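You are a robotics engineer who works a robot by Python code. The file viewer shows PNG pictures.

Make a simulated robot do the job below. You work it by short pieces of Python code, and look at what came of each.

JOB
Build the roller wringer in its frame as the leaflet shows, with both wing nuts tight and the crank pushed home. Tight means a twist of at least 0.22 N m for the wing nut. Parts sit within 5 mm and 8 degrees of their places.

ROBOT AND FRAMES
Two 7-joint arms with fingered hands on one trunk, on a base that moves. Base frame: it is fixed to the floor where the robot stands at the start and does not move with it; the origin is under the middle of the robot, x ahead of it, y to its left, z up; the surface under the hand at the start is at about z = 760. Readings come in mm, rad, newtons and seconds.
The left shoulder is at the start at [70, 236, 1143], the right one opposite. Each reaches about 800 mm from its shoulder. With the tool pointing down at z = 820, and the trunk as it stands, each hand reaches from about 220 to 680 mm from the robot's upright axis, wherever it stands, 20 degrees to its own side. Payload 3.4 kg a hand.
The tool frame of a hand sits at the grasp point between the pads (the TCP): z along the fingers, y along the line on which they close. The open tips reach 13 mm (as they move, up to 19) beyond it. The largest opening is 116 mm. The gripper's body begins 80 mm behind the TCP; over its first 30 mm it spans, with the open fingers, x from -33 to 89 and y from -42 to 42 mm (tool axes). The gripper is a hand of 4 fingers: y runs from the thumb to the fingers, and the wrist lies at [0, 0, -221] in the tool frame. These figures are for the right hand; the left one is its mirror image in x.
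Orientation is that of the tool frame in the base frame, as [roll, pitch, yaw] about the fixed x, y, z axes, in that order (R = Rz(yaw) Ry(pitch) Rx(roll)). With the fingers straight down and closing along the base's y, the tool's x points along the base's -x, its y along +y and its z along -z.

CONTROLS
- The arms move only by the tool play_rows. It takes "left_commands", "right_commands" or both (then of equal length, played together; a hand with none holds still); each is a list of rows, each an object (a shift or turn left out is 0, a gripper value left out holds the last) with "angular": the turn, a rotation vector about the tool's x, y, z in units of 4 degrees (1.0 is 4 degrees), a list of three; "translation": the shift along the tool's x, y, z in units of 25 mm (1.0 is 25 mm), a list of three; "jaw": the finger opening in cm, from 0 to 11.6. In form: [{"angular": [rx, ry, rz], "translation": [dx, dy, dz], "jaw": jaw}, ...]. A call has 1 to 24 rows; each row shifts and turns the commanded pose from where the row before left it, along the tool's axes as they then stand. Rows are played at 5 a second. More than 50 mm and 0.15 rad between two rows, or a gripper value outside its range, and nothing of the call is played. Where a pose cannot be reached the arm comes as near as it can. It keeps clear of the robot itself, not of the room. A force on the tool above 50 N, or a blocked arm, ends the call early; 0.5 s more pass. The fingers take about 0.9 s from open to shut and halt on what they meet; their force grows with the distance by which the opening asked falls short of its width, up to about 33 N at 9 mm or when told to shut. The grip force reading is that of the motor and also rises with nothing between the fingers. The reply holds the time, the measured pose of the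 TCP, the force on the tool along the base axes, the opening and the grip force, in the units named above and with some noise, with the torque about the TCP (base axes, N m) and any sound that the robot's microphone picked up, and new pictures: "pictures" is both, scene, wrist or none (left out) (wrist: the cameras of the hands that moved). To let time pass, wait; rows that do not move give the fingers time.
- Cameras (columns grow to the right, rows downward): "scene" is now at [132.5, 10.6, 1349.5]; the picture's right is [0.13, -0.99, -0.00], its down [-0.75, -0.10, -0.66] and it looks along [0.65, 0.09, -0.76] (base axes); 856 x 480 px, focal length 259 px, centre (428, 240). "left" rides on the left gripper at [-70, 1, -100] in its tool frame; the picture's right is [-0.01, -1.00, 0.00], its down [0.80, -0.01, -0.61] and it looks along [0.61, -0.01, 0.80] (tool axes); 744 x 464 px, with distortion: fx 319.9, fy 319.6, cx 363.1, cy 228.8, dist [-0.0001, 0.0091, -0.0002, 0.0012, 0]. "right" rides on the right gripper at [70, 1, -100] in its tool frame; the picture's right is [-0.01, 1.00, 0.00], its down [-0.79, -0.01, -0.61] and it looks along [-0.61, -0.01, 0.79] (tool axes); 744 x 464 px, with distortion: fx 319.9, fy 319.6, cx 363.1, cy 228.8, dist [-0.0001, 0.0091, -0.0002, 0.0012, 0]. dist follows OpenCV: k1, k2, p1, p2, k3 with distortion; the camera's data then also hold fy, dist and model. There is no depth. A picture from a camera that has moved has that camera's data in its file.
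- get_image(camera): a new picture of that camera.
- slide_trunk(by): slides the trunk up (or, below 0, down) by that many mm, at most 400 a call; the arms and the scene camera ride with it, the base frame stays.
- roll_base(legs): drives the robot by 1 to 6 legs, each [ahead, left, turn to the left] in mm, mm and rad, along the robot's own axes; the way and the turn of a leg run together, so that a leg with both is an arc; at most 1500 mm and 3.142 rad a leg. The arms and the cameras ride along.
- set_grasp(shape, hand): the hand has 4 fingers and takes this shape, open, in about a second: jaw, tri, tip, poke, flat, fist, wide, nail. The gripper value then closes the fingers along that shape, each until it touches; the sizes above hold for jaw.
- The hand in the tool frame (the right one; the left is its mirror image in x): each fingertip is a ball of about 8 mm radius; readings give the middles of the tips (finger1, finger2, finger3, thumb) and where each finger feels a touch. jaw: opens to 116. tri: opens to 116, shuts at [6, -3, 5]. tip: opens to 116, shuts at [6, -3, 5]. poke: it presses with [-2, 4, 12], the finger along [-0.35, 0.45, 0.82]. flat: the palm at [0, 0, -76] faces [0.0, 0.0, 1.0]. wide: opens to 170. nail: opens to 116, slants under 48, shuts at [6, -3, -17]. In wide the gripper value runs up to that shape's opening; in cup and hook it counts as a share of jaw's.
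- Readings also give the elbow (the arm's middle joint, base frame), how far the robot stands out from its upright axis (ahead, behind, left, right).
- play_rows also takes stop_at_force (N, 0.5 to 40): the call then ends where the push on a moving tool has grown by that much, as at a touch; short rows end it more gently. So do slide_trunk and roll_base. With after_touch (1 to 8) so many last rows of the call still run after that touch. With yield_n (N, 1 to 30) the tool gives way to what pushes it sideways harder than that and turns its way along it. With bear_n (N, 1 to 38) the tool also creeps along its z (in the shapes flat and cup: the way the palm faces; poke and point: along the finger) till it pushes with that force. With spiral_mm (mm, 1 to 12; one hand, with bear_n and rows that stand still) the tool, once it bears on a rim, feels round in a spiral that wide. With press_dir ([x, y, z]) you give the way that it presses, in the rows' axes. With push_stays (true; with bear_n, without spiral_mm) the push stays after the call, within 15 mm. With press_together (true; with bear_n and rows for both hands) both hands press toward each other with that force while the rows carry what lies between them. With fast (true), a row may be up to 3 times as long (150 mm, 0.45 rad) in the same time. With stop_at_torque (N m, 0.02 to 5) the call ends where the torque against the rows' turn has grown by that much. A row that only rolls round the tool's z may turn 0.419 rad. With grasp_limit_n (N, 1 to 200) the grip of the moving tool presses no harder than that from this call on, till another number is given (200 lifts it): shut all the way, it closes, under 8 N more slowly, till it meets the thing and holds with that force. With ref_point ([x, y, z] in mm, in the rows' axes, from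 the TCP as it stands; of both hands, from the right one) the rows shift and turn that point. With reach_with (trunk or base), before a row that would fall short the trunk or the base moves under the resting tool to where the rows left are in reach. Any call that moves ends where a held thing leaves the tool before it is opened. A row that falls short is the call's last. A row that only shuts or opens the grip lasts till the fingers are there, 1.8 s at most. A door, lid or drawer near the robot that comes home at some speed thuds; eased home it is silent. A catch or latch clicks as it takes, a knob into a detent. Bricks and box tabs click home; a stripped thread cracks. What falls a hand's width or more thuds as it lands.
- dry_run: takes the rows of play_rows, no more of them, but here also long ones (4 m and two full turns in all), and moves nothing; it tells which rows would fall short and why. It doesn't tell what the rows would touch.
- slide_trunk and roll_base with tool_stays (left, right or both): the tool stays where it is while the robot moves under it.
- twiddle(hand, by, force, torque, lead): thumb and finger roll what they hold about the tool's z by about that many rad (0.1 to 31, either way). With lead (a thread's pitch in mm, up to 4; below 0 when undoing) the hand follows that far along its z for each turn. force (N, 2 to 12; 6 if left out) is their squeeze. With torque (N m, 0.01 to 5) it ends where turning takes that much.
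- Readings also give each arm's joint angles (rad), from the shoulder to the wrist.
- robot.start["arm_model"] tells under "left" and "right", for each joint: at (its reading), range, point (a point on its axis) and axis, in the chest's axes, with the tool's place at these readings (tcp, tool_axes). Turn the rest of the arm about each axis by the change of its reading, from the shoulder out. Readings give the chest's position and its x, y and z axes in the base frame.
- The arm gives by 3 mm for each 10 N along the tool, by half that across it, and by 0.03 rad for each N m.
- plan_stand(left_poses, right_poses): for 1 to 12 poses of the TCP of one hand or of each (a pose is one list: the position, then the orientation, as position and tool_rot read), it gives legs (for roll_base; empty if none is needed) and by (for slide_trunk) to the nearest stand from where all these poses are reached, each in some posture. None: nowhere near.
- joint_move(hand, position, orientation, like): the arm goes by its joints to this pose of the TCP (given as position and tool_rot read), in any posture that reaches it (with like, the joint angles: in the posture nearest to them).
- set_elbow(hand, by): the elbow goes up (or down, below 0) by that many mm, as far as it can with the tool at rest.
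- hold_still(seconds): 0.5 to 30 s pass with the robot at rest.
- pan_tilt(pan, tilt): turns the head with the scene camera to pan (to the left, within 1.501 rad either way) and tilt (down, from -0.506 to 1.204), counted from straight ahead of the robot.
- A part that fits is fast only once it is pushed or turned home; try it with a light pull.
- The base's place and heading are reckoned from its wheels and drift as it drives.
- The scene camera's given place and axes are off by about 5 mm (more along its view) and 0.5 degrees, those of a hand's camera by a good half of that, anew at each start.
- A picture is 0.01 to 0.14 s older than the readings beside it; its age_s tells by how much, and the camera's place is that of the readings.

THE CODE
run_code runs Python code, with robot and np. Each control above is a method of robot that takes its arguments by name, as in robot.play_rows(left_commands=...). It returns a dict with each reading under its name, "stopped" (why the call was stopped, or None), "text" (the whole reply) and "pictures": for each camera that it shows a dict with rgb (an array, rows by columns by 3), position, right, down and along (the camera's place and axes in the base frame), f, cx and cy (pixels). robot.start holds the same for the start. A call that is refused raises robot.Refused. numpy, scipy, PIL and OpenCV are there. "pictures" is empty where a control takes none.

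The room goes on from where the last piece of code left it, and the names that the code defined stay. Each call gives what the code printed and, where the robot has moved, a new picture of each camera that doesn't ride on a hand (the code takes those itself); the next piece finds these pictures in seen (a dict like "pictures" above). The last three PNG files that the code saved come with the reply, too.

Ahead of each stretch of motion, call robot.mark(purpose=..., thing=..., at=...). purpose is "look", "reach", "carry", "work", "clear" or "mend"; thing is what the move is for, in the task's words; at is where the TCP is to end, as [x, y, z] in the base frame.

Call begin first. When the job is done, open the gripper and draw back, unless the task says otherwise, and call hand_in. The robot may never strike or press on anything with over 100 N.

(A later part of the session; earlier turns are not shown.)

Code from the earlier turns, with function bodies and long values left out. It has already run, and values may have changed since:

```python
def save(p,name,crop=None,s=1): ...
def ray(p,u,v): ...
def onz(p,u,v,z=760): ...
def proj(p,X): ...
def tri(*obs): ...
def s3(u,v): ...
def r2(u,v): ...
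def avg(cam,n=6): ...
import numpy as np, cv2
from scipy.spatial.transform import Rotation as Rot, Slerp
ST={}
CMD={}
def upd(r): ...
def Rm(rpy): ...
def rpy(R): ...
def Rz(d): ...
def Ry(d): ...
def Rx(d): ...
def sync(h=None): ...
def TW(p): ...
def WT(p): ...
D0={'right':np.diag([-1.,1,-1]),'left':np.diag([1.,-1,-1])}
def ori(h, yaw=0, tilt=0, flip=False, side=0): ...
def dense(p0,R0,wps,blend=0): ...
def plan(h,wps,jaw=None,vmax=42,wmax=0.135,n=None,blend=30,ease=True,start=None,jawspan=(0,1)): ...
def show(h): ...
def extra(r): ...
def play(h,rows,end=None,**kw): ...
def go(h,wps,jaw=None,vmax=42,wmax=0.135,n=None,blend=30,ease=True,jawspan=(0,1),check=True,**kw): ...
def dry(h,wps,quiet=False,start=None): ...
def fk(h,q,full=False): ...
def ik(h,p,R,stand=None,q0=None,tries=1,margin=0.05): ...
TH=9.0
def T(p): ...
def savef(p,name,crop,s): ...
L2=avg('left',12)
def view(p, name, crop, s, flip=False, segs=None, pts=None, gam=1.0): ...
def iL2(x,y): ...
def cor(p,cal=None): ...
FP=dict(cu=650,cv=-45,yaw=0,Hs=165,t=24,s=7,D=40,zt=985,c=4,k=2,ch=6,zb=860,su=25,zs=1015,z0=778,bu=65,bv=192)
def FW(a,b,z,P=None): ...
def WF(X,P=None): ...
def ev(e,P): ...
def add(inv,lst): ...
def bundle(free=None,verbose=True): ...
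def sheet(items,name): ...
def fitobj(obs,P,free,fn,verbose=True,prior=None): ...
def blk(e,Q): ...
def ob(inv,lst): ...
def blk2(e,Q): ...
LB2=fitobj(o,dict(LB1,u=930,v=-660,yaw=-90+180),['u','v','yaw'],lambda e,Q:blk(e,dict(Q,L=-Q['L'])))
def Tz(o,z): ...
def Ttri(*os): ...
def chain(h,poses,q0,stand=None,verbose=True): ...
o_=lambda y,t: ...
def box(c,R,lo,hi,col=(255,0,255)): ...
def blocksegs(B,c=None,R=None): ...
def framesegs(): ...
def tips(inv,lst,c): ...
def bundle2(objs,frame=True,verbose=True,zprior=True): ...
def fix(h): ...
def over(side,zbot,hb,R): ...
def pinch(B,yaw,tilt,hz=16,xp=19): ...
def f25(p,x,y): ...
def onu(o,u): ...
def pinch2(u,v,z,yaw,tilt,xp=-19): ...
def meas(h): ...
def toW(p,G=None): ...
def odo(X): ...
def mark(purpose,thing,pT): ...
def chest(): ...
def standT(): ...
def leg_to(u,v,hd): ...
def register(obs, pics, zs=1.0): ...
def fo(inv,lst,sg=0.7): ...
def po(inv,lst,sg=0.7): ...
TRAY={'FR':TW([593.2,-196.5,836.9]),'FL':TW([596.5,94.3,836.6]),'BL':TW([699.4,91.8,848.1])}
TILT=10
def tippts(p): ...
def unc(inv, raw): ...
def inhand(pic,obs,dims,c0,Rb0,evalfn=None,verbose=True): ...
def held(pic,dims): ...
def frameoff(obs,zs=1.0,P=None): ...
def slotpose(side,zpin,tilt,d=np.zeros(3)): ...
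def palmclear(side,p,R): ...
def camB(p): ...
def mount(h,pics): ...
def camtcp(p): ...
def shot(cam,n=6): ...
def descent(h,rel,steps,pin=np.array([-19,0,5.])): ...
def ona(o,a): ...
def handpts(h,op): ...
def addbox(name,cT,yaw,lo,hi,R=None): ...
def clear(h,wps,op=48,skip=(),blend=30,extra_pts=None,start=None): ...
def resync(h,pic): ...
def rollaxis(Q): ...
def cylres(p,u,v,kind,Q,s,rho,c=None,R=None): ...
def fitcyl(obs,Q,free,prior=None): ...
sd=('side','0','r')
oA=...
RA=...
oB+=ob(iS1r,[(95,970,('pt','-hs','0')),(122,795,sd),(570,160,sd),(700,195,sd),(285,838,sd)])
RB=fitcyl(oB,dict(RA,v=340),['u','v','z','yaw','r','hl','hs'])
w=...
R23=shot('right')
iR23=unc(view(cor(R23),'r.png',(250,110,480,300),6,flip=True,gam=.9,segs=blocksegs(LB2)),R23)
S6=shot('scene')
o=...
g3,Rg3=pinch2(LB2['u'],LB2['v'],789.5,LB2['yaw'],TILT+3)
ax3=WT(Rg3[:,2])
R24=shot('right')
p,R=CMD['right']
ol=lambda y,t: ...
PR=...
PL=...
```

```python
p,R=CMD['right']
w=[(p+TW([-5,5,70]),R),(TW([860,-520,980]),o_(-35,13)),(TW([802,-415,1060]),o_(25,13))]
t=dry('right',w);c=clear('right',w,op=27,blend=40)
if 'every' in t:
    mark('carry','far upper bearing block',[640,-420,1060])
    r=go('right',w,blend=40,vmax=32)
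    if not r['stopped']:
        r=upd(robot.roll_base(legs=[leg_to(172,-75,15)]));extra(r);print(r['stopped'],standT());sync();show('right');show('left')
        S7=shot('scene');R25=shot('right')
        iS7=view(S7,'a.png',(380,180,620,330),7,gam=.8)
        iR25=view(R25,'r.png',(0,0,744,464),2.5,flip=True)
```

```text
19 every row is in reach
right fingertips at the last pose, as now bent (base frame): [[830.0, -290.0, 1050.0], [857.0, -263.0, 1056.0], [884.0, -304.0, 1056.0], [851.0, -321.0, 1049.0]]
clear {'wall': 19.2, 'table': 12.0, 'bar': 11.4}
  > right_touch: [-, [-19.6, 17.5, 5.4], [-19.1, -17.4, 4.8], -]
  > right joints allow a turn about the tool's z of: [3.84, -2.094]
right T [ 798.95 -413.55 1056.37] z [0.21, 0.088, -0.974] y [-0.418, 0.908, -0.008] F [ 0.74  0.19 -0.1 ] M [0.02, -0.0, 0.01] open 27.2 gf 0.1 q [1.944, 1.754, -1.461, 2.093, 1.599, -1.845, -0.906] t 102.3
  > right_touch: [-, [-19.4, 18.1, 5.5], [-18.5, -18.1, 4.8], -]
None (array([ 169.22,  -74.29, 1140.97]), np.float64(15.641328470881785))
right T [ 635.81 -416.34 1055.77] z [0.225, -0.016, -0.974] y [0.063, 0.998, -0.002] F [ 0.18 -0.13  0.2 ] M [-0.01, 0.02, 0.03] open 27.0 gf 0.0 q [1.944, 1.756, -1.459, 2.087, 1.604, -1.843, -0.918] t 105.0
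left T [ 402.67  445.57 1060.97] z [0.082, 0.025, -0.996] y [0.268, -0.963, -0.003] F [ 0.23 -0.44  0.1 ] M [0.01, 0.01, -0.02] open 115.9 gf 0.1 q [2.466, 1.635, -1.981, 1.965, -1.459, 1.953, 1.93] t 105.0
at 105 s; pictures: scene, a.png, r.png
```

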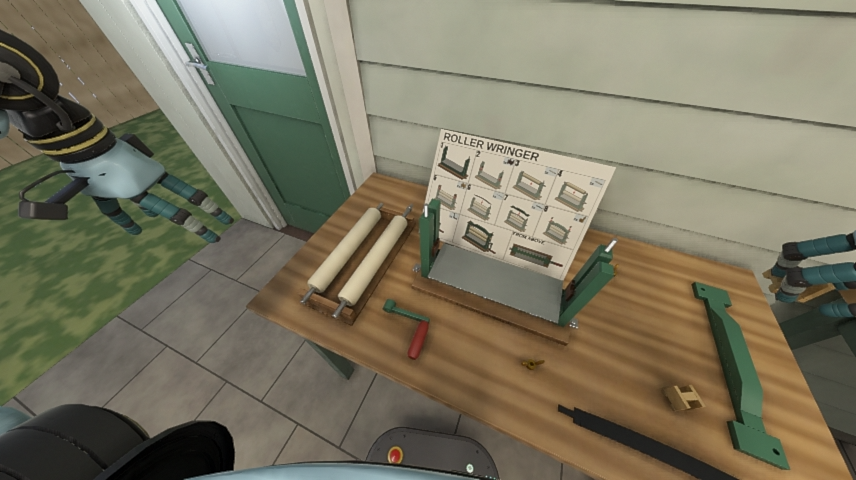

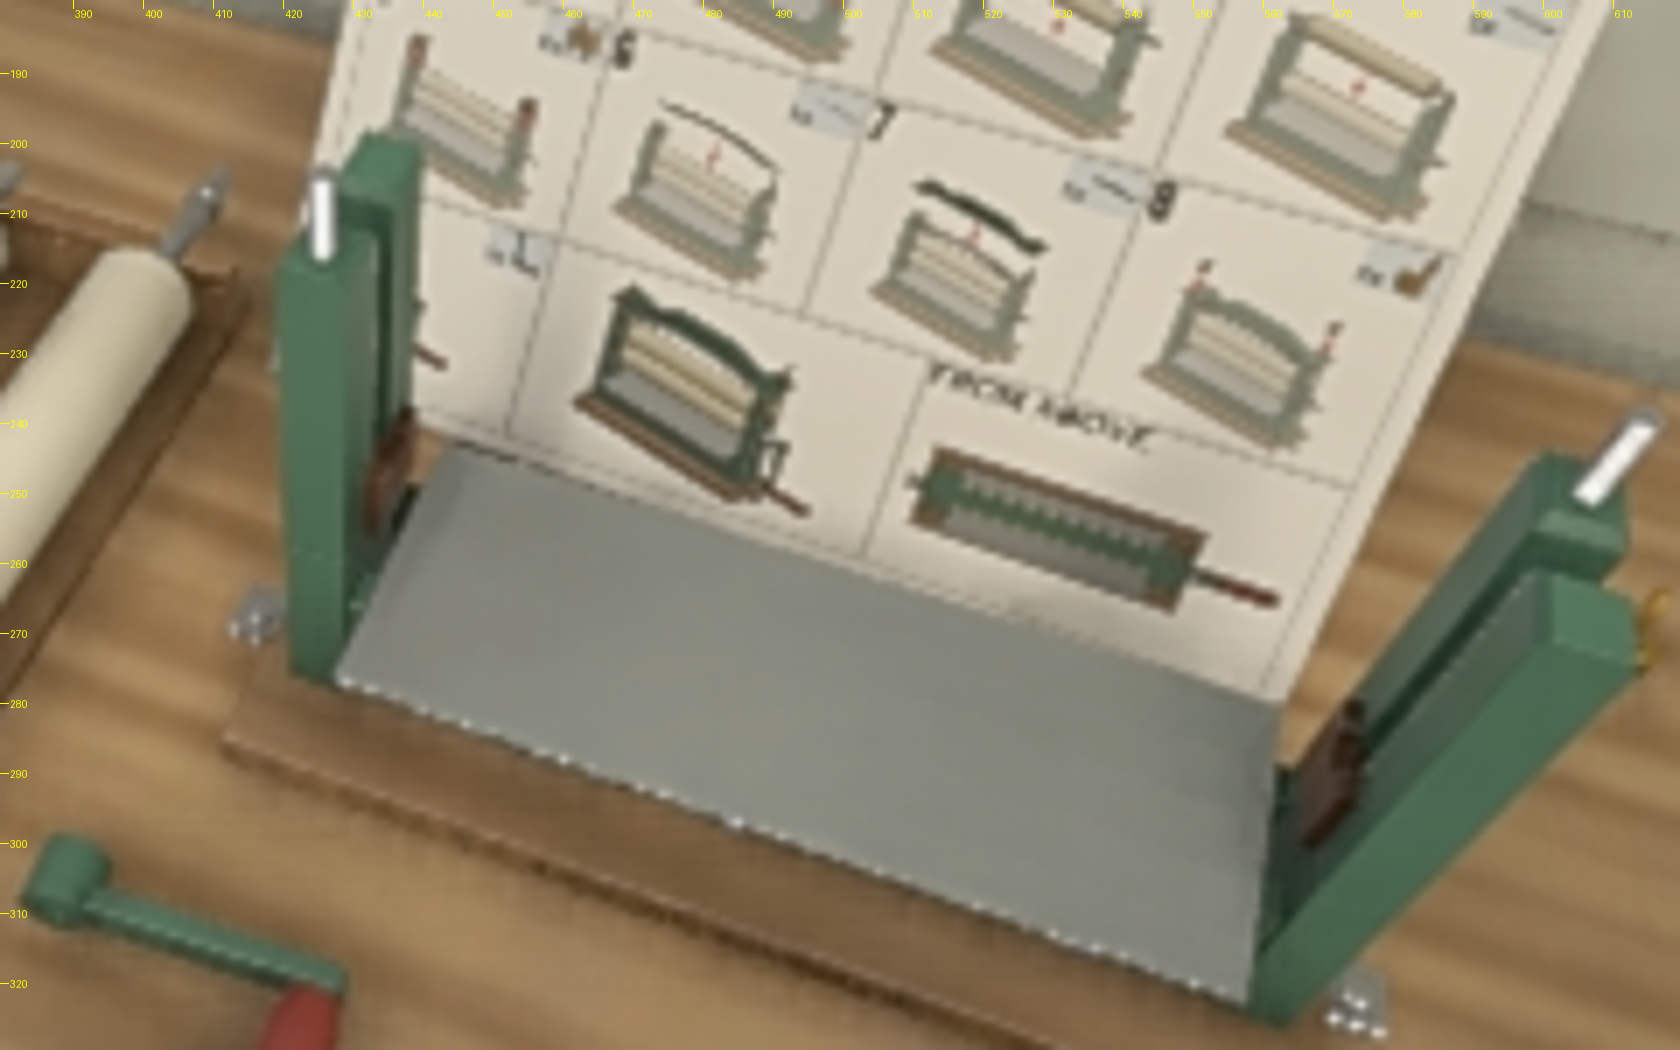

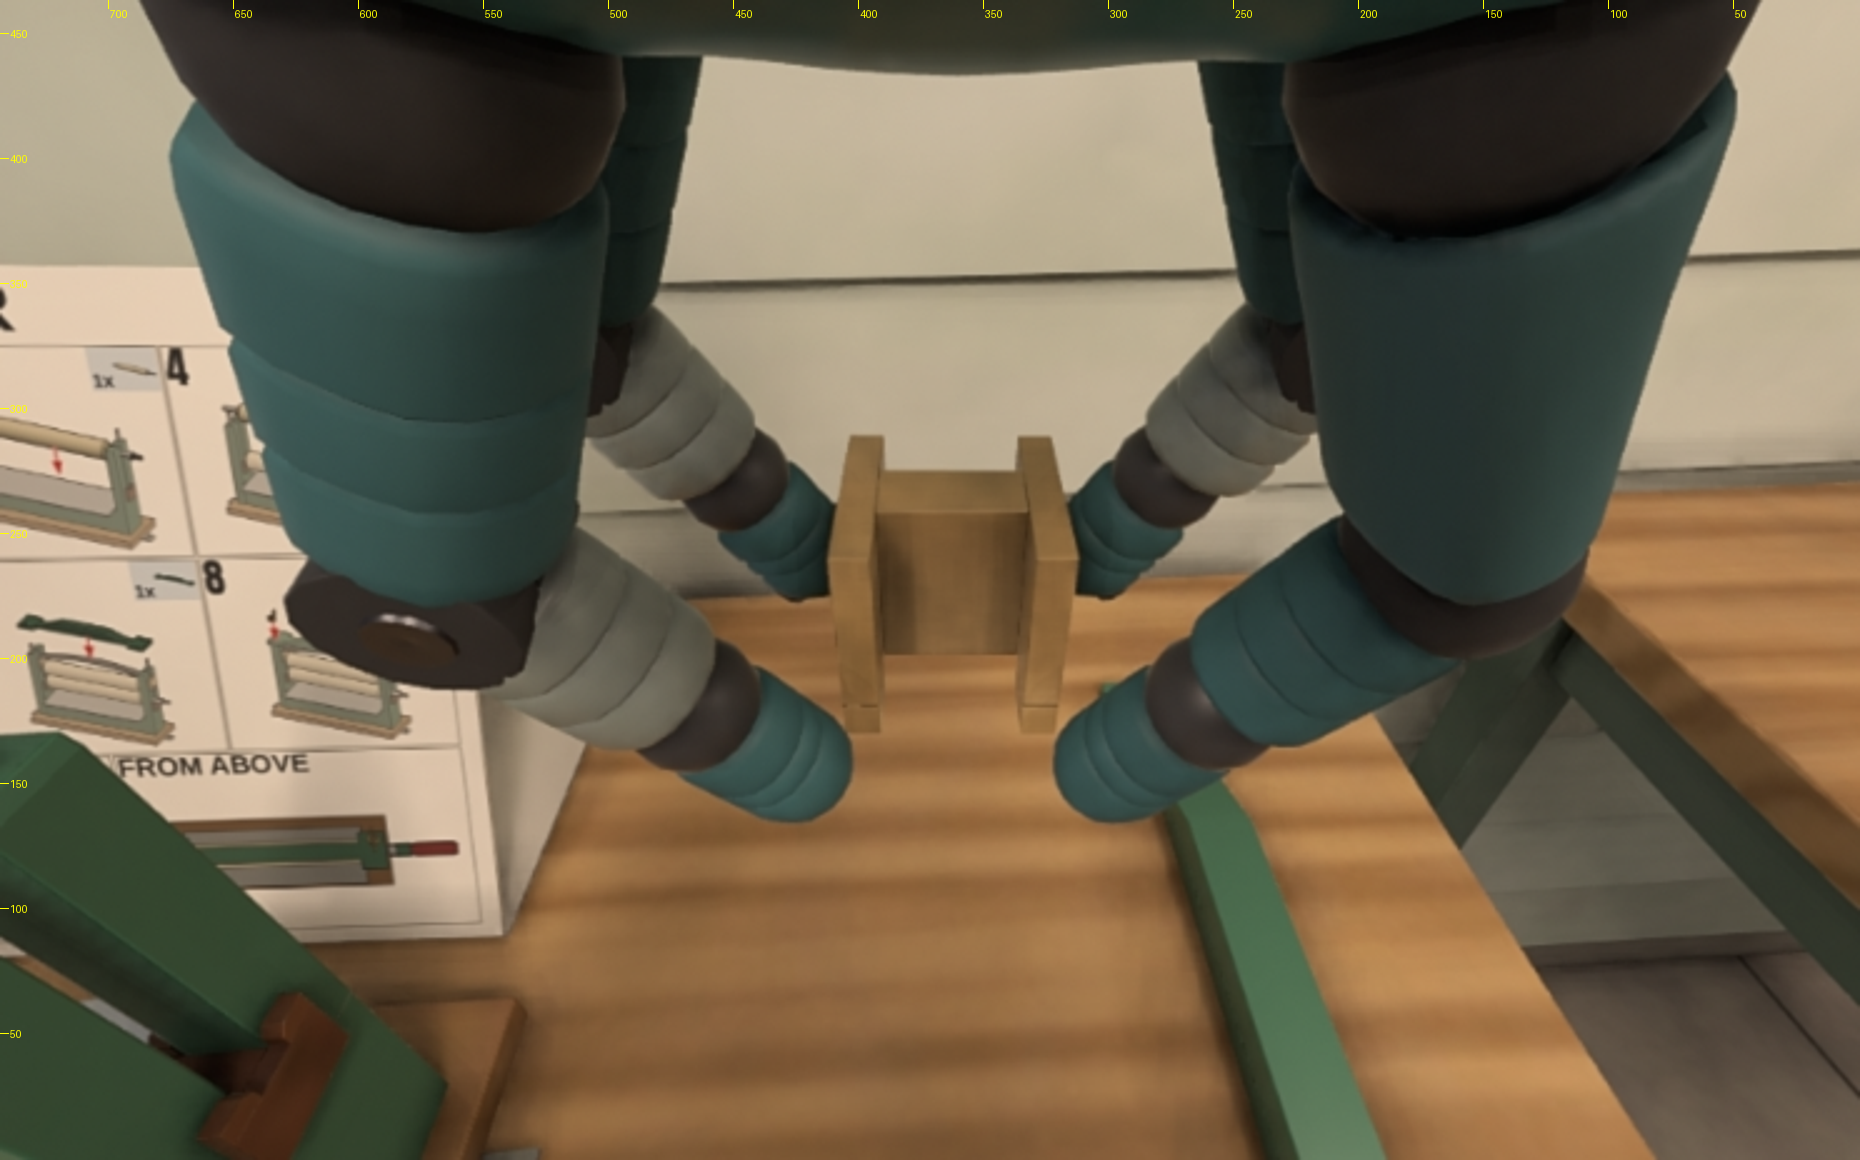

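```python
ob_=fo(iS7,[(323,175,'-su,Hs,zs'),(1645,420,'su,-Hs,zs'),(1553,640,'-D,Ri-k,zt'),(1632,662,'-D,Ro+k,zt'),(1551,574,'-s-c,Ri-k,zt'),(1628,595,'-s-c,Ro+k,zt'),(1548,452,'D,Ri-k,zt'),(1287,1027,'-D,Ro,z0'),(222,740,'-bu,bv,z0'),(365,130,'D,Lo-k,zt'),(415,140,'D,Li+k,zt'),(292,675,'-D,Lo,z0')])
ob_+=po(iS7,[(333,682,TRAY['FL']),(445,445,TRAY['BL']),(1247,1003,TRAY['FR'])])
ob_+=fo(iR25,[(447,1083,'D,Ro,z0'),(513,998,'bu,-bv,z0'),(526,1015,'bu,-bv,760'),(58,732,'D,Ro+k,zt'),(88,750,'D,Ro,zc')],1.2)
register(ob_,[S7,R25]);R25['tcp']=camtcp(R25)
L4=shot('left');resync('left',L4);resync('right',R25)
def rollsegs(Q,c=None,R=None,long=True,col=(255,0,255)):
    if c is None: c,R=rollaxis(Q)
    S=[];t=np.linspace(0,2*np.pi,25)
    L=[(-Q['hs'],Q['rs']),(-Q['hl'],Q['r']),(Q['hl'],Q['r'])]+([(Q['sc'],Q['rc']),(Q['se'],Q['re'])] if long else [(Q['hs'],Q['rs'])])
    for s,rho in L:
        X=c+s*R[:,0]+rho*(np.cos(t)[:,None]*R[:,1]+np.sin(t)[:,None]*R[:,2]);S+=[(X[i],X[i+1],col) for i in range(24)]
    return S
iL4=unc(view(cor(L4),'l.png',(0,0,744,464),2.5,flip=True,segs=rollsegs(RA)+rollsegs(RB,long=False)+framesegs()),L4)
iS7r=unc(view(cor(S7),'a.png',(290,190,430,335),8,segs=rollsegs(RA)+rollsegs(RB,long=False)),S7)
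```

```text
G [-1.85 -0.81  1.84  0.05] res [[0.3, 0.4], [0.0, 0.0], [-0.3, 0.2], [0.1, 0.6], [-0.2, 0.2], [0.2, 0.4], [-0.1, -0.0], [-0.5, 0.9], [0.1, -0.4], [0.4, 0.2], [1.0, 0.9], [0.1, 0.4], [0.3, -0.3], [0.6, -0.4], [0.2, 0.7], [0.4, 1.6], [1.2, 2.8], [0.1, 1.7], [0.1, -0.3], [2.2, 1.8]]
stand (array([ 169.61,  -78.21, 1142.34]), np.float64(15.057565987558174))
at 105 s; pictures: l.png, a.png
```

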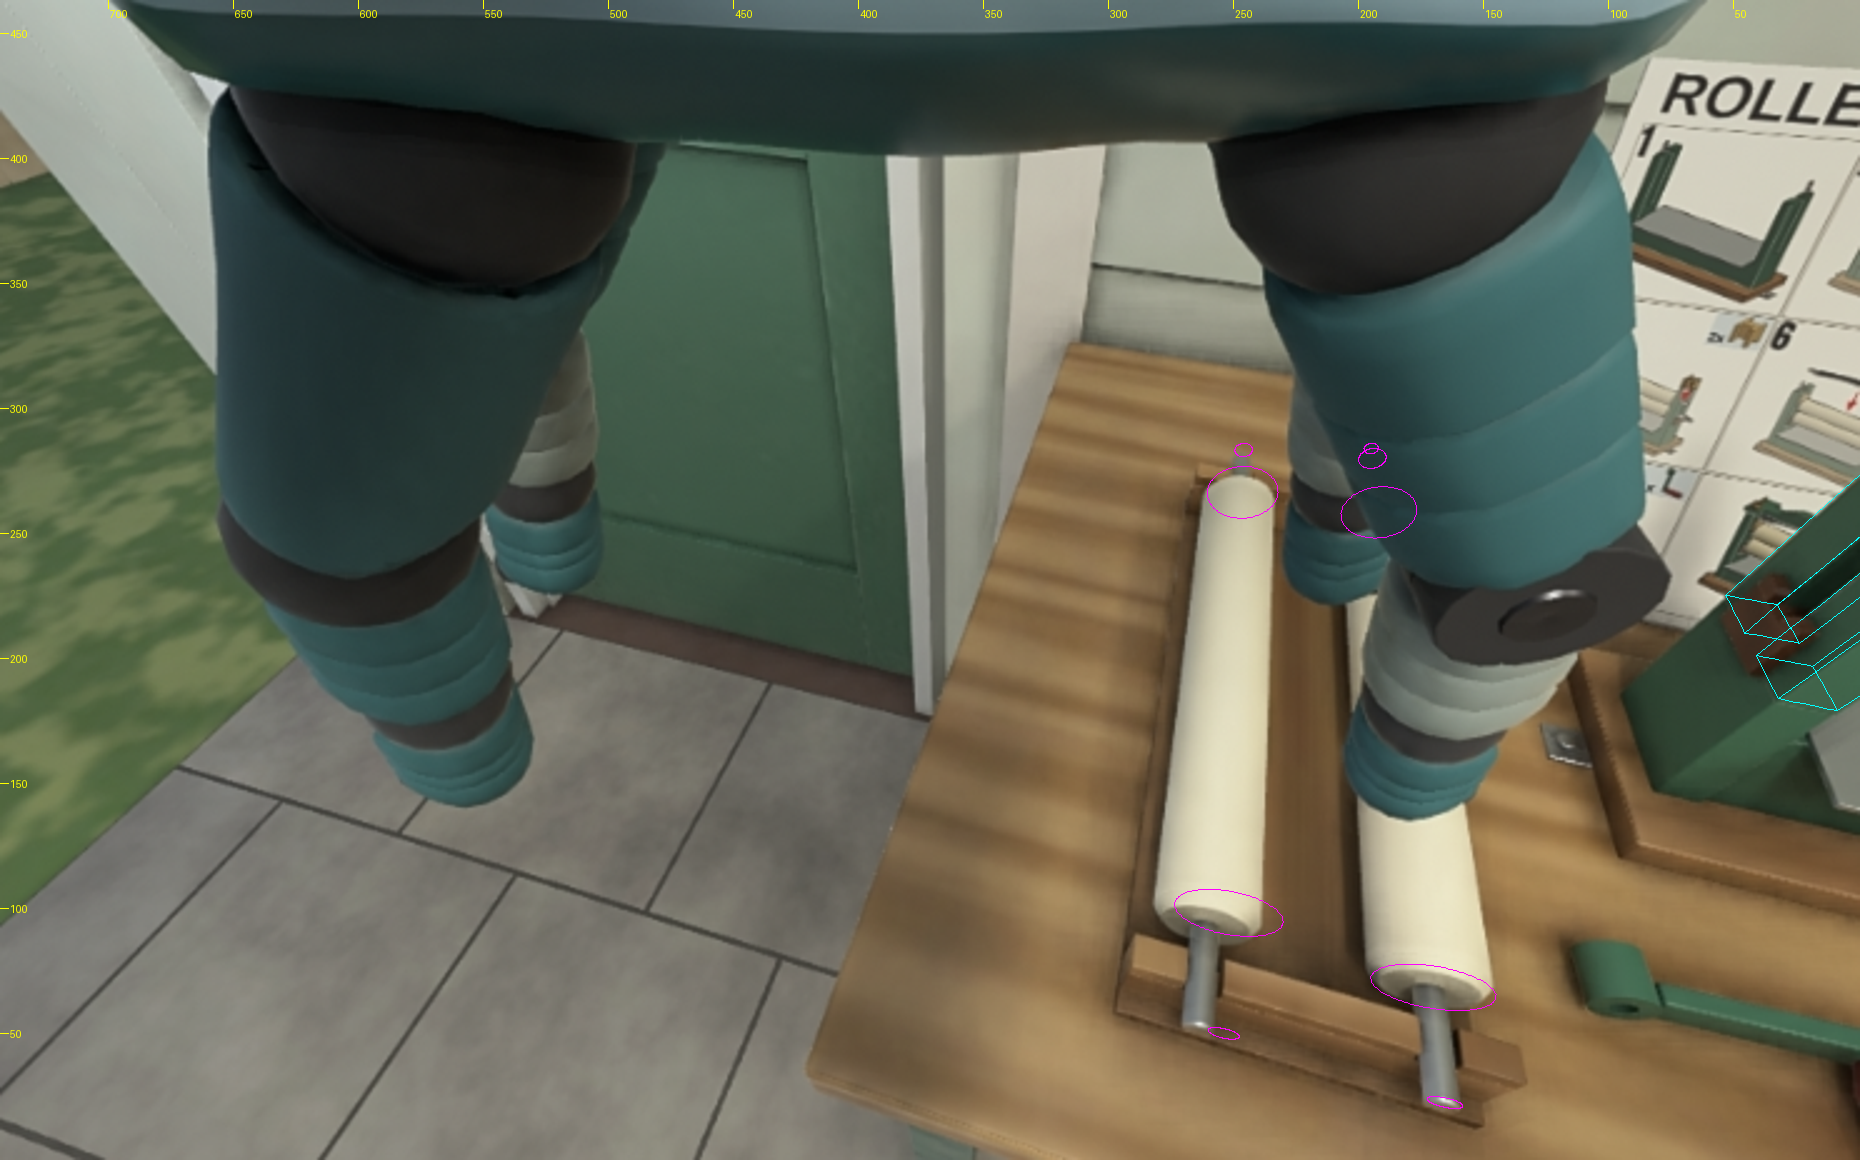

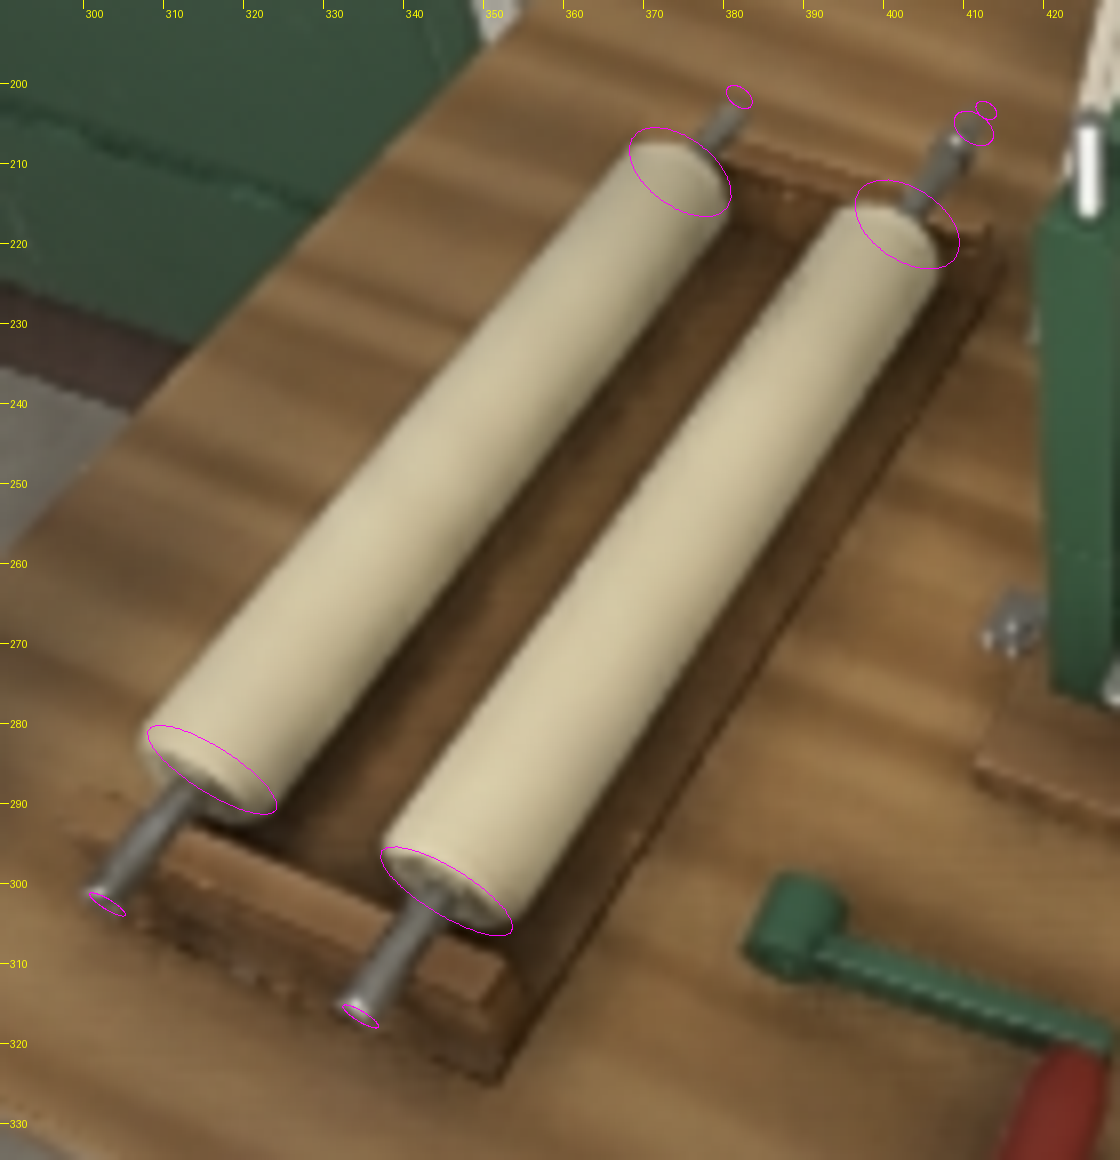

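```python
oA2=oA+ob(iS7r,[(358,1010,('pt','-hs','0')),(385,840,sd),(835,212,sd),(552,910,sd),(937,275,sd),(970,115,('rim','se','re'))])+ob(iL4,[(1443,1104,('pt','-hs','0')),(1366,960,sd),(1358,820,sd),(1493,985,sd),(1466,810,sd)])
RA.update(u=625,z=801,hl=141,hs=183,sc=200,wc=4,se=225,yaw=-.4)
fitcyl(oA2,RA,['u','v','z','yaw','r','rs','hl','hs','sc','wc','rc','se','re'])
oB2=oB+ob(iS7r,[(100,897,('pt','-hs','0')),(140,740,sd),(625,155,sd),(275,810,sd),(729,210,sd)])+ob(iL4,[(1197,1025,('pt','-hs','0')),(1155,900,sd),(1203,500,sd),(1261,920,sd),(1274,505,sd),(1240,476,('rim','hl','r-2'))])
RB=fitcyl(oB2,dict(RA,v=343),['u','v','z','yaw','r','hl','hs'])
```

```text
{'u': 633.63, 'v': 253.73, 'z': 800.79, 'yaw': -0.51, 'r': 22.32, 'rs': 5.78, 'hl': 150.63, 'hs': 192.25, 'sc': 192.94, 'wc': 4.86, 'rc': 8.64, 'se': 221.43, 're': 4.74} [0.1, 0.1, 0.3, 0.4, 5.8, 0.4, 0.3, 0.0, -0.0, -0.1, 0.3, 0.9, 0.3, 0.5, -0.6, -0.2, -0.9, 0.5, 0.0, 0.5, 0.2, -0.2, 0.6, 0.2, 0.0, 1.1, 0.7, 0.0, -0.3, -0.9, 0.6, -0.1, -1.3, 0.1, 0.9, 0.3, 0.8, 2.5, -0.8, -0.9, -0.1, 0.3, 0.4, 0.2, -0.2, 0.2]
{'u': 629.33, 'v': 343.6, 'z': 801.05, 'yaw': -0.67, 'r': 22.3, 'rs': 5.78, 'hl': 145.44, 'hs': 186.4, 'sc': 192.94, 'wc': 4.86, 'rc': 8.64, 'se': 221.43, 're': 4.74} [0.0, 0.5, 0.1, 0.3, 0.2, -1.1, -0.6, -0.4, 0.2, 0.7, 0.6, 0.0, 0.6, -0.1, 0.8, -0.2, 0.1, 0.4, 0.4, -0.4, 0.5, 0.2, -0.9, -0.6, -0.1, -0.2, -0.3, -0.2, 0.3, 1.1]
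at 105 s; pictures: none, as the robot has not moved
```

```python
def cylres(p,u,v,kind,Q,s,rho,c=None,R=None,_old=cylres):
    if kind in('far','near'):
        if c is None: c,R=rollaxis(Q)
        pc=cor(p);t=np.linspace(0,2*np.pi,721);X=c+s*R[:,0]+rho*(np.cos(t)[:,None]*R[:,1]+np.sin(t)[:,None]*R[:,2]);q=proj(pc,X)
        a,b=proj(pc,[c+s*R[:,0],c+(s+5)*R[:,0]]);d=(b-a)/np.linalg.norm(b-a)*(1 if kind=='far' else -1)
        return [(q@d).max()-np.array([u,v])@d]
    return _old(p,u,v,kind,Q,s,rho,c,R)
def refar(o):
    out=[]
    for p,u,v,(k,s,rho) in o:
        if k=='rim' and s=='sc': continue
        out.append((p,u,v,(('near' if s.startswith('-') else 'far') if k=='rim' else k,s,rho)))
    return out
RA.update(u=629,hl=145,hs=186,sc=205,wc=4,se=228)
fitcyl(refar(oA2),RA,['u','v','z','yaw','r','rs','hl','hs','sc','rc','se','re'])
fitcyl(refar(oB2),RB,['u','v','z','yaw','r','hl','hs'])
```

```text
{'u': 624.32, 'v': 253.9, 'z': 801.48, 'yaw': -0.5, 'r': 22.45, 'rs': 5.64, 'hl': 139.72, 'hs': 182.94, 'sc': 202.4, 'wc': 4, 'rc': 8.63, 'se': 225.42, 're': 5.37} [-0.1, -0.1, 0.2, 0.3, -4.8, 0.4, 0.4, -0.0, -0.1, 0.3, -0.7, -0.2, 0.1, -0.9, -0.5, -0.8, 0.6, 0.0, -0.3, -0.1, -0.4, 0.8, 0.3, -0.2, 0.9, 0.1, -0.3, 0.0, -0.7, 0.6, -0.4, -0.9, 0.0, 0.8, 0.1, 0.6, 2.6, -0.8, 1.5, -0.4, 0.5, 0.4, 0.2, -0.5, -0.0]
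{'u': 630.01, 'v': 343.6, 'z': 800.92, 'yaw': -0.67, 'r': 22.32, 'rs': 5.78, 'hl': 144.4, 'hs': 186.98, 'sc': 192.94, 'wc': 4.86, 'rc': 8.64, 'se': 221.43, 're': 4.74} [0.0, 0.5, 0.1, 0.3, -0.0, -0.6, -0.6, -0.3, 0.1, 0.6, -0.4, 0.1, 0.6, -0.1, 0.9, -0.3, 0.1, 0.4, 0.4, -0.4, 0.6, 0.2, -1.0, -0.6, -0.0, -0.2, -0.3, -0.2, 0.3, 0.9]
at 105 s; pictures: none, as the robot has not moved
```

```python
oA3=[x for x in refar(oA2) if not(x[0] is L2 and x[3][1]=='hl') and not (x[0] is S7 and x[3][1]=='se')]
fitcyl(oA3,RA,['u','v','z','yaw','r','rs','hl','hs','sc','rc','se','re'])
Rga=ol(RA['yaw'],0);ga=np.array([RA['u']+2,RA['v'],RA['z']+5-3])
w=[(TW([600,275,960]),Rga),(TW(ga+[0,0,60]),Rga)]
c=clear('left',w,op=80,blend=50)
mark('reach','lower roller',ga)
r=go('left',w,jaw=6.4,blend=50,jawspan=(0,.8))
L5=shot('left')
iL5=unc(view(cor(L5),'l.png',(200,0,540,464),3.5,flip=True,segs=rollsegs(RA)+rollsegs(RB,long=False)),L5)
```

```text
{'u': 628.73, 'v': 253.83, 'z': 801.3, 'yaw': -0.5, 'r': 22.43, 'rs': 5.67, 'hl': 144.19, 'hs': 187.35, 'sc': 198.17, 'wc': 4, 'rc': 8.63, 'se': 221.29, 're': 5.44} [-0.0, -0.0, 0.2, 0.3, -0.0, 0.4, 0.4, -0.0, -0.1, 0.3, -0.7, -0.2, 0.0, -0.8, -0.4, -0.8, 0.6, 0.0, -0.4, -0.0, -0.3, 0.7, 0.3, -0.1, 1.0, 0.3, -0.2, -0.0, -0.8, -0.3, -1.0, 0.1, 0.8, 0.1, 0.7, 2.6, -0.8, -0.3, 0.4, 0.4, 0.2, -0.4, 0.0]
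clear {'rack': 16.2}
  > right_touch: [-, [-18.9, 16.5, 4.8], [-18.8, -18.3, 5.4], -]
  > left joints allow a turn about the tool's z of: [5.061, -1.047]
left T [633.6  253.63 863.54] z [-0.0, -0.004, -1.0] y [-0.008, -1.0, 0.004] F [0.16 0.38 0.  ] M [-0.0, -0.03, -0.02] open 63.4 gf 0.1 q [1.819, 0.618, -2.108, 1.463, -1.311, 1.21, 2.044] t 108.5
at 109 s; pictures: scene, l.png
```

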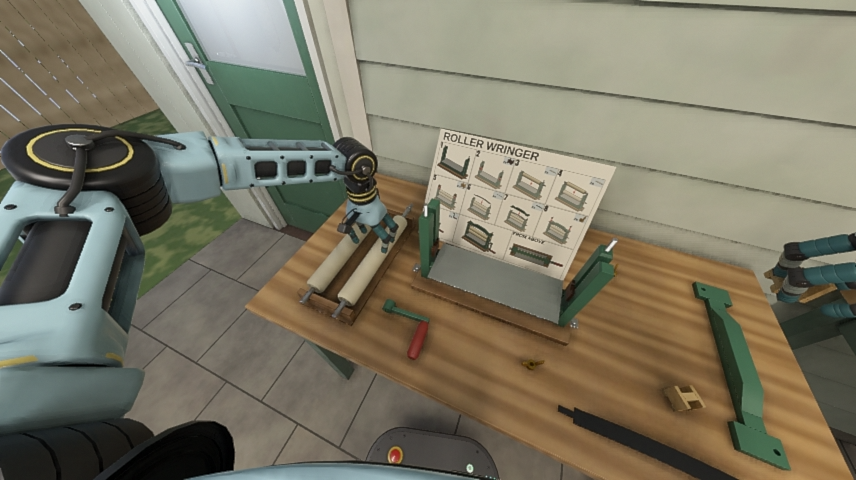

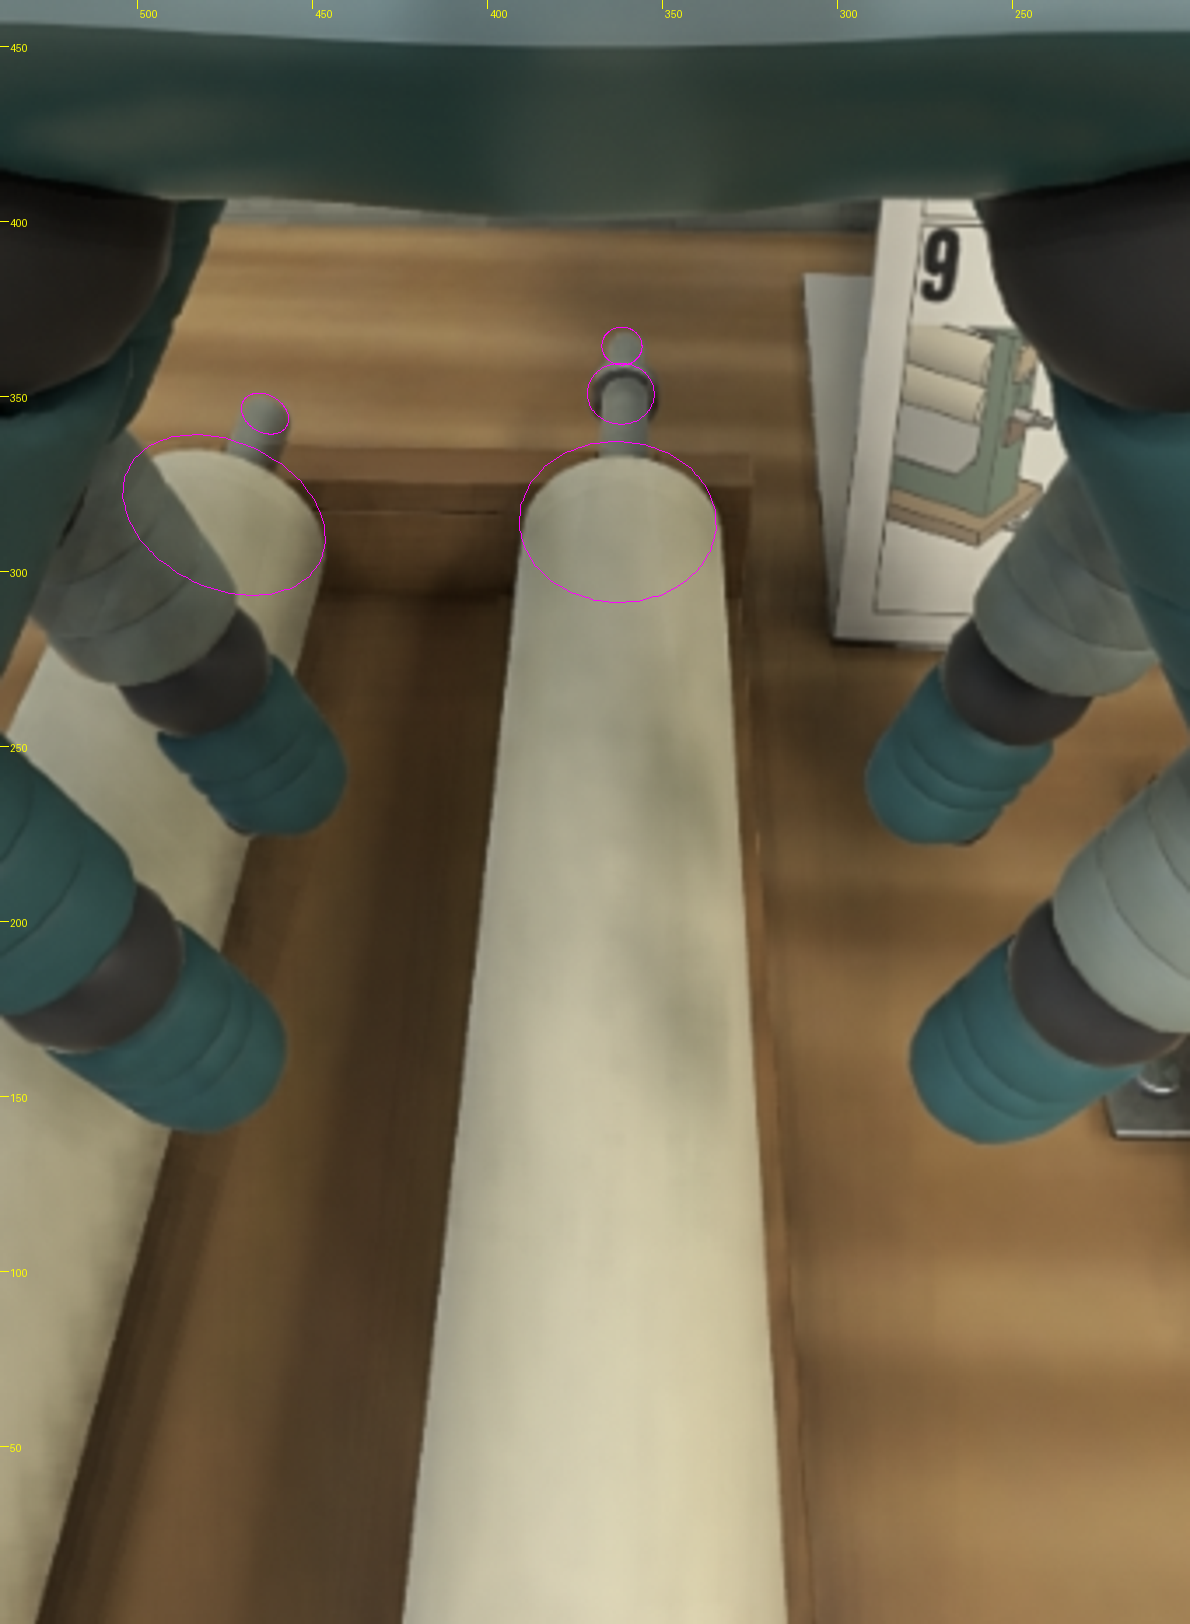

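```python
p,R=L5['tcp']
print('tip mid px',proj(cor(L5),[p+R@np.array([-19,0,5.]),p+R@np.array([19,0,5.])]),'seen 368.4, 366')
o5=ob(iL5,[(521,560,sd),(722,560,sd),(405,1600,sd),(787,1600,sd),(472,1000,sd),(750,1000,sd),(625,457,('far','hl','r-2')),(622,328,('far','se','re'))])
RA5=fitcyl(o5,dict(RA),['u','v','z','yaw'],prior={'z':(801.3,1)})
resync('left',L5)
Rga=ol(RA5['yaw'],0);ga=np.array([RA5['u']+2,RA5['v'],RA5['z']+5-2.5])
r=go('left',[(TW(ga),Rga)],vmax=20)
r=upd(robot.play_rows(left_commands=[{'jaw':0.},{}]));extra(r);show('left');print(ST['left_fingertips'])
L6=shot('left')
iL6=unc(view(cor(L6),'l.png',(200,0,540,464),3,flip=True,segs=rollsegs(RA)),L6)
```

```text
tip mid px [[369.5  156.14]
 [367.24 238.85]] seen 368.4, 366
{'u': 627.34, 'v': 253.12, 'z': 800.88, 'yaw': -0.65, 'r': 22.43, 'rs': 5.67, 'hl': 144.19, 'hs': 187.35, 'sc': 198.17, 'wc': 4, 'rc': 8.63, 'se': 221.29, 're': 5.44} [-0.4, -0.4, -0.0, -0.0, -0.2, -0.2, 0.6, -0.9, -0.2]
  > right_touch: [-, [-18.7, 17.9, 5.6], [-19.0, -18.8, 5.4], -]
  > left joints allow a turn about the tool's z of: [5.061, -1.047]
left T [630.96 252.93 805.84] z [0.005, 0.001, -1.0] y [-0.016, -1.0, -0.001] F [-0.17  0.23 -0.1 ] M [0.01, -0.02, 0.0] open 63.4 gf 0.1 q [1.707, 0.59, -2.138, 1.426, -1.374, 1.101, 2.049] t 110.0
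  > left_touch: [[-18.6, 24.1, 4.8], [19.3, 23.2, 5.6], [18.8, -21.1, 3.8], [-19.2, -21.1, 3.5]]
  > right_touch: [-, [-19.2, 17.7, 4.9], [-18.7, -17.6, 5.2], -]
  > left joints allow a turn about the tool's z of: [5.061, -1.047]
left T [630.52 254.02 806.74] z [0.005, 0.001, -1.0] y [-0.018, -1.0, -0.001] F [-1.15  2.31  0.1 ] M [0.01, -0.02, -0.05] open 39.7 gf 33.5 q [1.707, 0.592, -2.14, 1.429, -1.375, 1.1, 2.051] t 112.6
[[-18.9, 27.7, 5.5], [17.9, 27.9, 5.4], [19.3, -26.2, 3.6], [-18.9, -25.8, 3.2]]
at 113 s; pictures: scene, l.png
```

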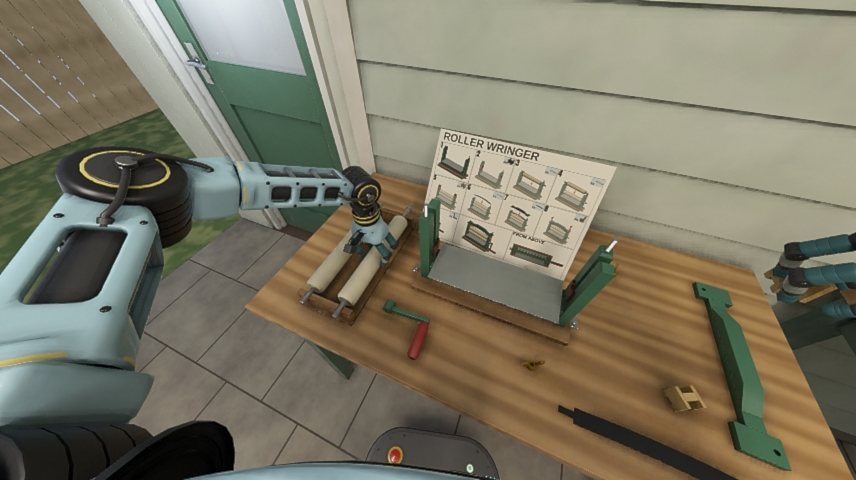

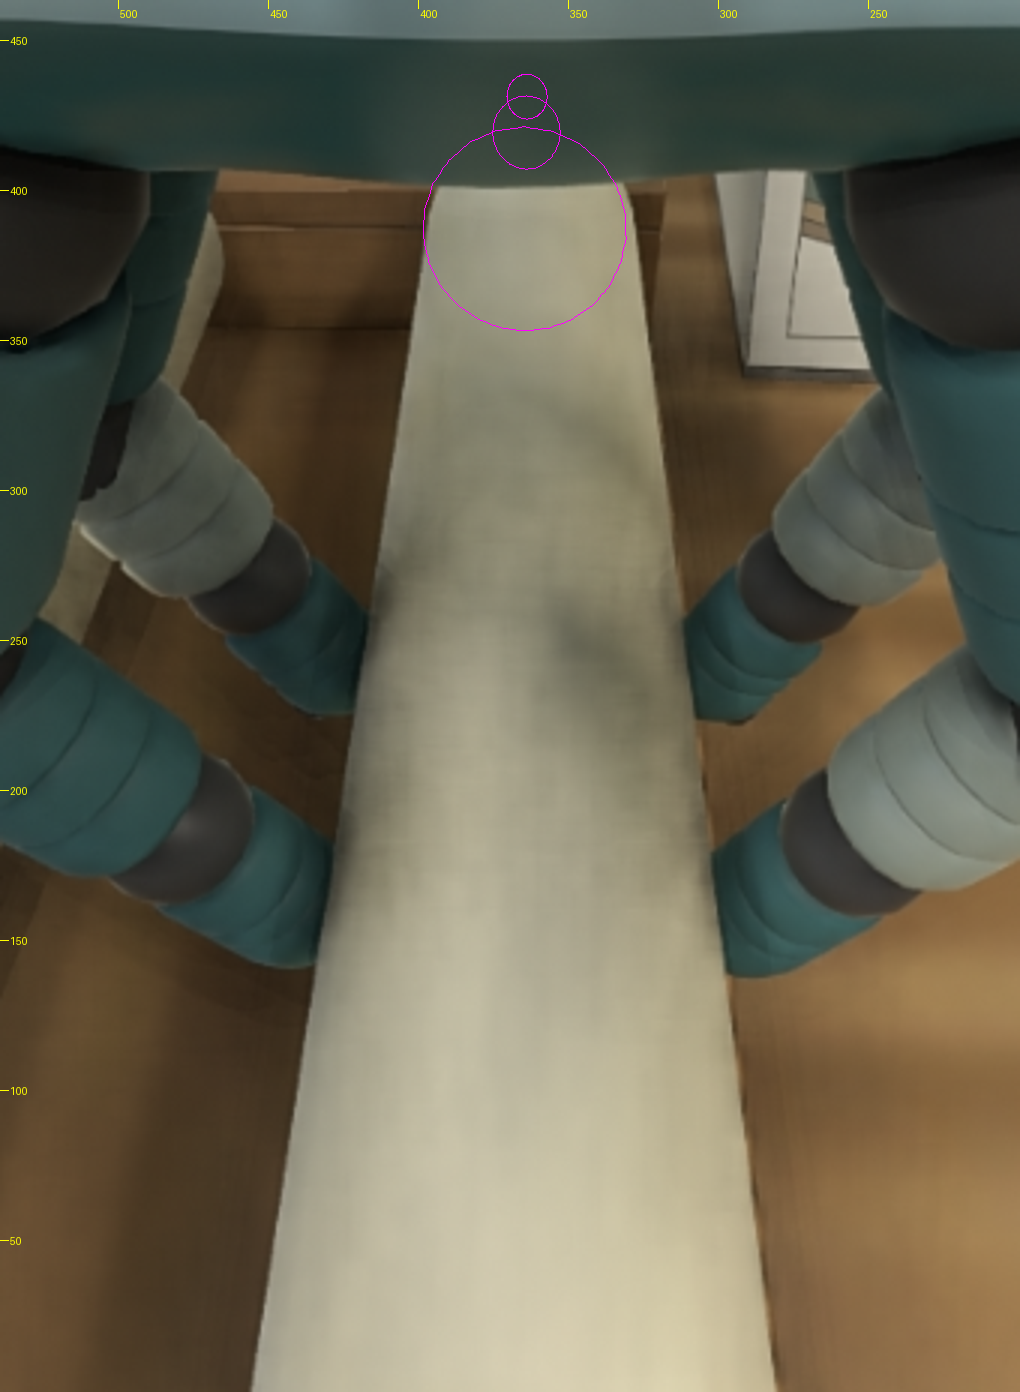

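```python
p,R=L6['tcp'];cA,RAx=rollaxis(RA5);hr=R.T@(cA-p);Rhr=R.T@RAx;print('roller in hand',hr,np.degrees(Rot.from_matrix(Rhr@D0['left'].T).as_rotvec()))
hr[1]=0.5;Rhr=D0['left'].T.copy()
def rollpose(z,d=np.zeros(3)):
    R=Rz(TH+FP['yaw']-90)@Rhr.T;return FW(0,0,z)+TW(d)-R@hr,R
def rollpts(long=True):
    P=[(s,0,0,22.5) for s in np.linspace(-122,122,14)]+[(s,0,0,6) for s in np.r_[np.linspace(-183,-145,5),np.linspace(145,218 if long else 183,8)]]
    P=np.array(P,float);P[:,:3]=hr+P[:,:3]@Rhr.T;return P
p,R=CMD['left']
w=[(p+[0,0,90],R),(TW([630,240,1055]),ol(-15,0)),(TW([645,80,1068]),ol(-65,0)),rollpose(1058),rollpose(1040)]
t=dry('left',w+[rollpose(891)]);c=clear('left',w,op=40,blend=40,extra_pts=rollpts(),skip=('rack','table'))
mark('carry','lower roller',WT(rollpose(891)[0]))
r=go('left',w[:1],vmax=18)
print(ST['left_fingertips'])
```

```text
roller in hand [-2.22  0.96  4.28] [-0.01 -0.27 -0.22]
22 every row is in reach
left fingertips at the last pose, as now bent (base frame): [[627.0, 64.0, 891.0], [632.0, 27.0, 890.0], [686.0, 34.0, 892.0], [680.0, 72.0, 893.0]]
clear {'postL': 35.3, 'studL': 16.1, 'postR': 35.3, 'studR': 20.9, 'leaflet': 24.7}
  > left_touch: [[-19.3, 24.2, 4.7], [18.5, 23.5, 5.1], [19.3, -22.0, 4.2], [-19.3, -21.2, 3.2]]
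  > right_touch: [-, [-18.6, 18.1, 5.5], [-18.8, -17.6, 6.0], -]
  > left joints allow a turn about the tool's z of: [5.061, -1.047]
left T [631.14 254.12 897.34] z [0.003, -0.002, -1.0] y [-0.016, -1.0, 0.002] F [-0.06 -0.4  -8.1 ] M [0.01, 0.03, 0.02] open 39.7 gf 33.0 q [1.871, 0.653, -2.068, 1.511, -1.309, 1.278, 2.054] t 114.4
[[-18.9, 27.7, 5.5], [17.9, 27.9, 5.4], [19.3, -26.2, 3.6], [-18.9, -25.8, 3.2]]
at 114 s; pictures: scene
```

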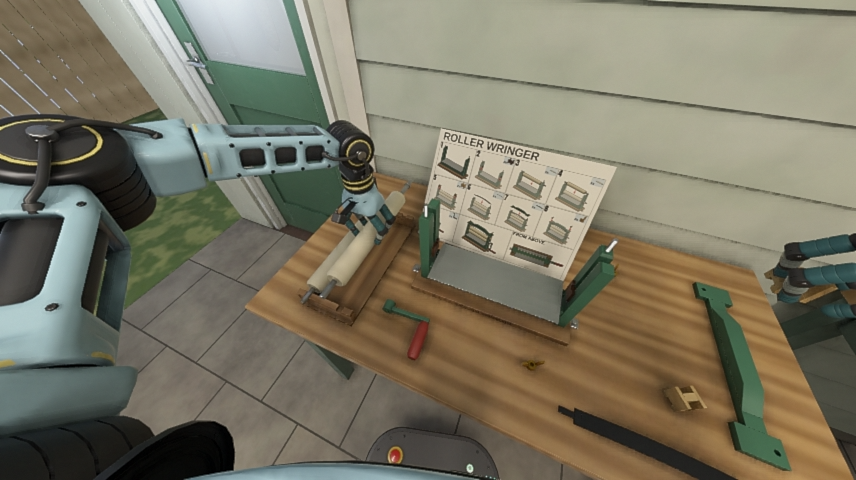

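```python
w=w[1:4]+[rollpose(1010)]
r=go('left',w,blend=28,vmax=30,wmax=0.11)
L7=shot('left');S8=shot('scene',8);R26=shot('right')
def heldroll(pic,Q,long=True):
    p,R=pic['tcp'];return rollsegs(Q,p+R@hr,R@Rhr,long)
iL7=unc(view(cor(L7),'l.png',(200,0,540,464),3,flip=True,segs=heldroll(L7,RA)+framesegs()),L7)
iS8=sheet([(S8,(395,180,465,250),11,{}),(S8,(570,215,660,295),11,{})],'a.png')
view(cor(R26),'r.png',(500,0,744,464),3,flip=True,segs=heldroll(L7,RA)+framesegs())
```

```text
> left_touch: [[-19.9, 23.0, 5.4], [19.5, 23.7, 5.3], [18.6, -22.0, 4.3], [-18.6, -20.7, 3.1]]
  > right_touch: [-, [-19.1, 18.2, 4.5], [-19.0, -17.8, 5.0], -]
  > left joints allow a turn about the tool's z of: [3.84, -2.269]
left T [ 654.41  -55.07 1016.14] z [-0.002, 0.003, -1.0] y [-1.0, 0.012, 0.002] F [ 0.38 -0.16 -7.9 ] M [0.0, 0.0, 0.02] open 39.7 gf 32.8 q [1.904, -0.162, -1.719, 1.002, -1.19, 1.581, 0.869] t 119.7
at 120 s; pictures: scene, l.png, a.png, r.png
```

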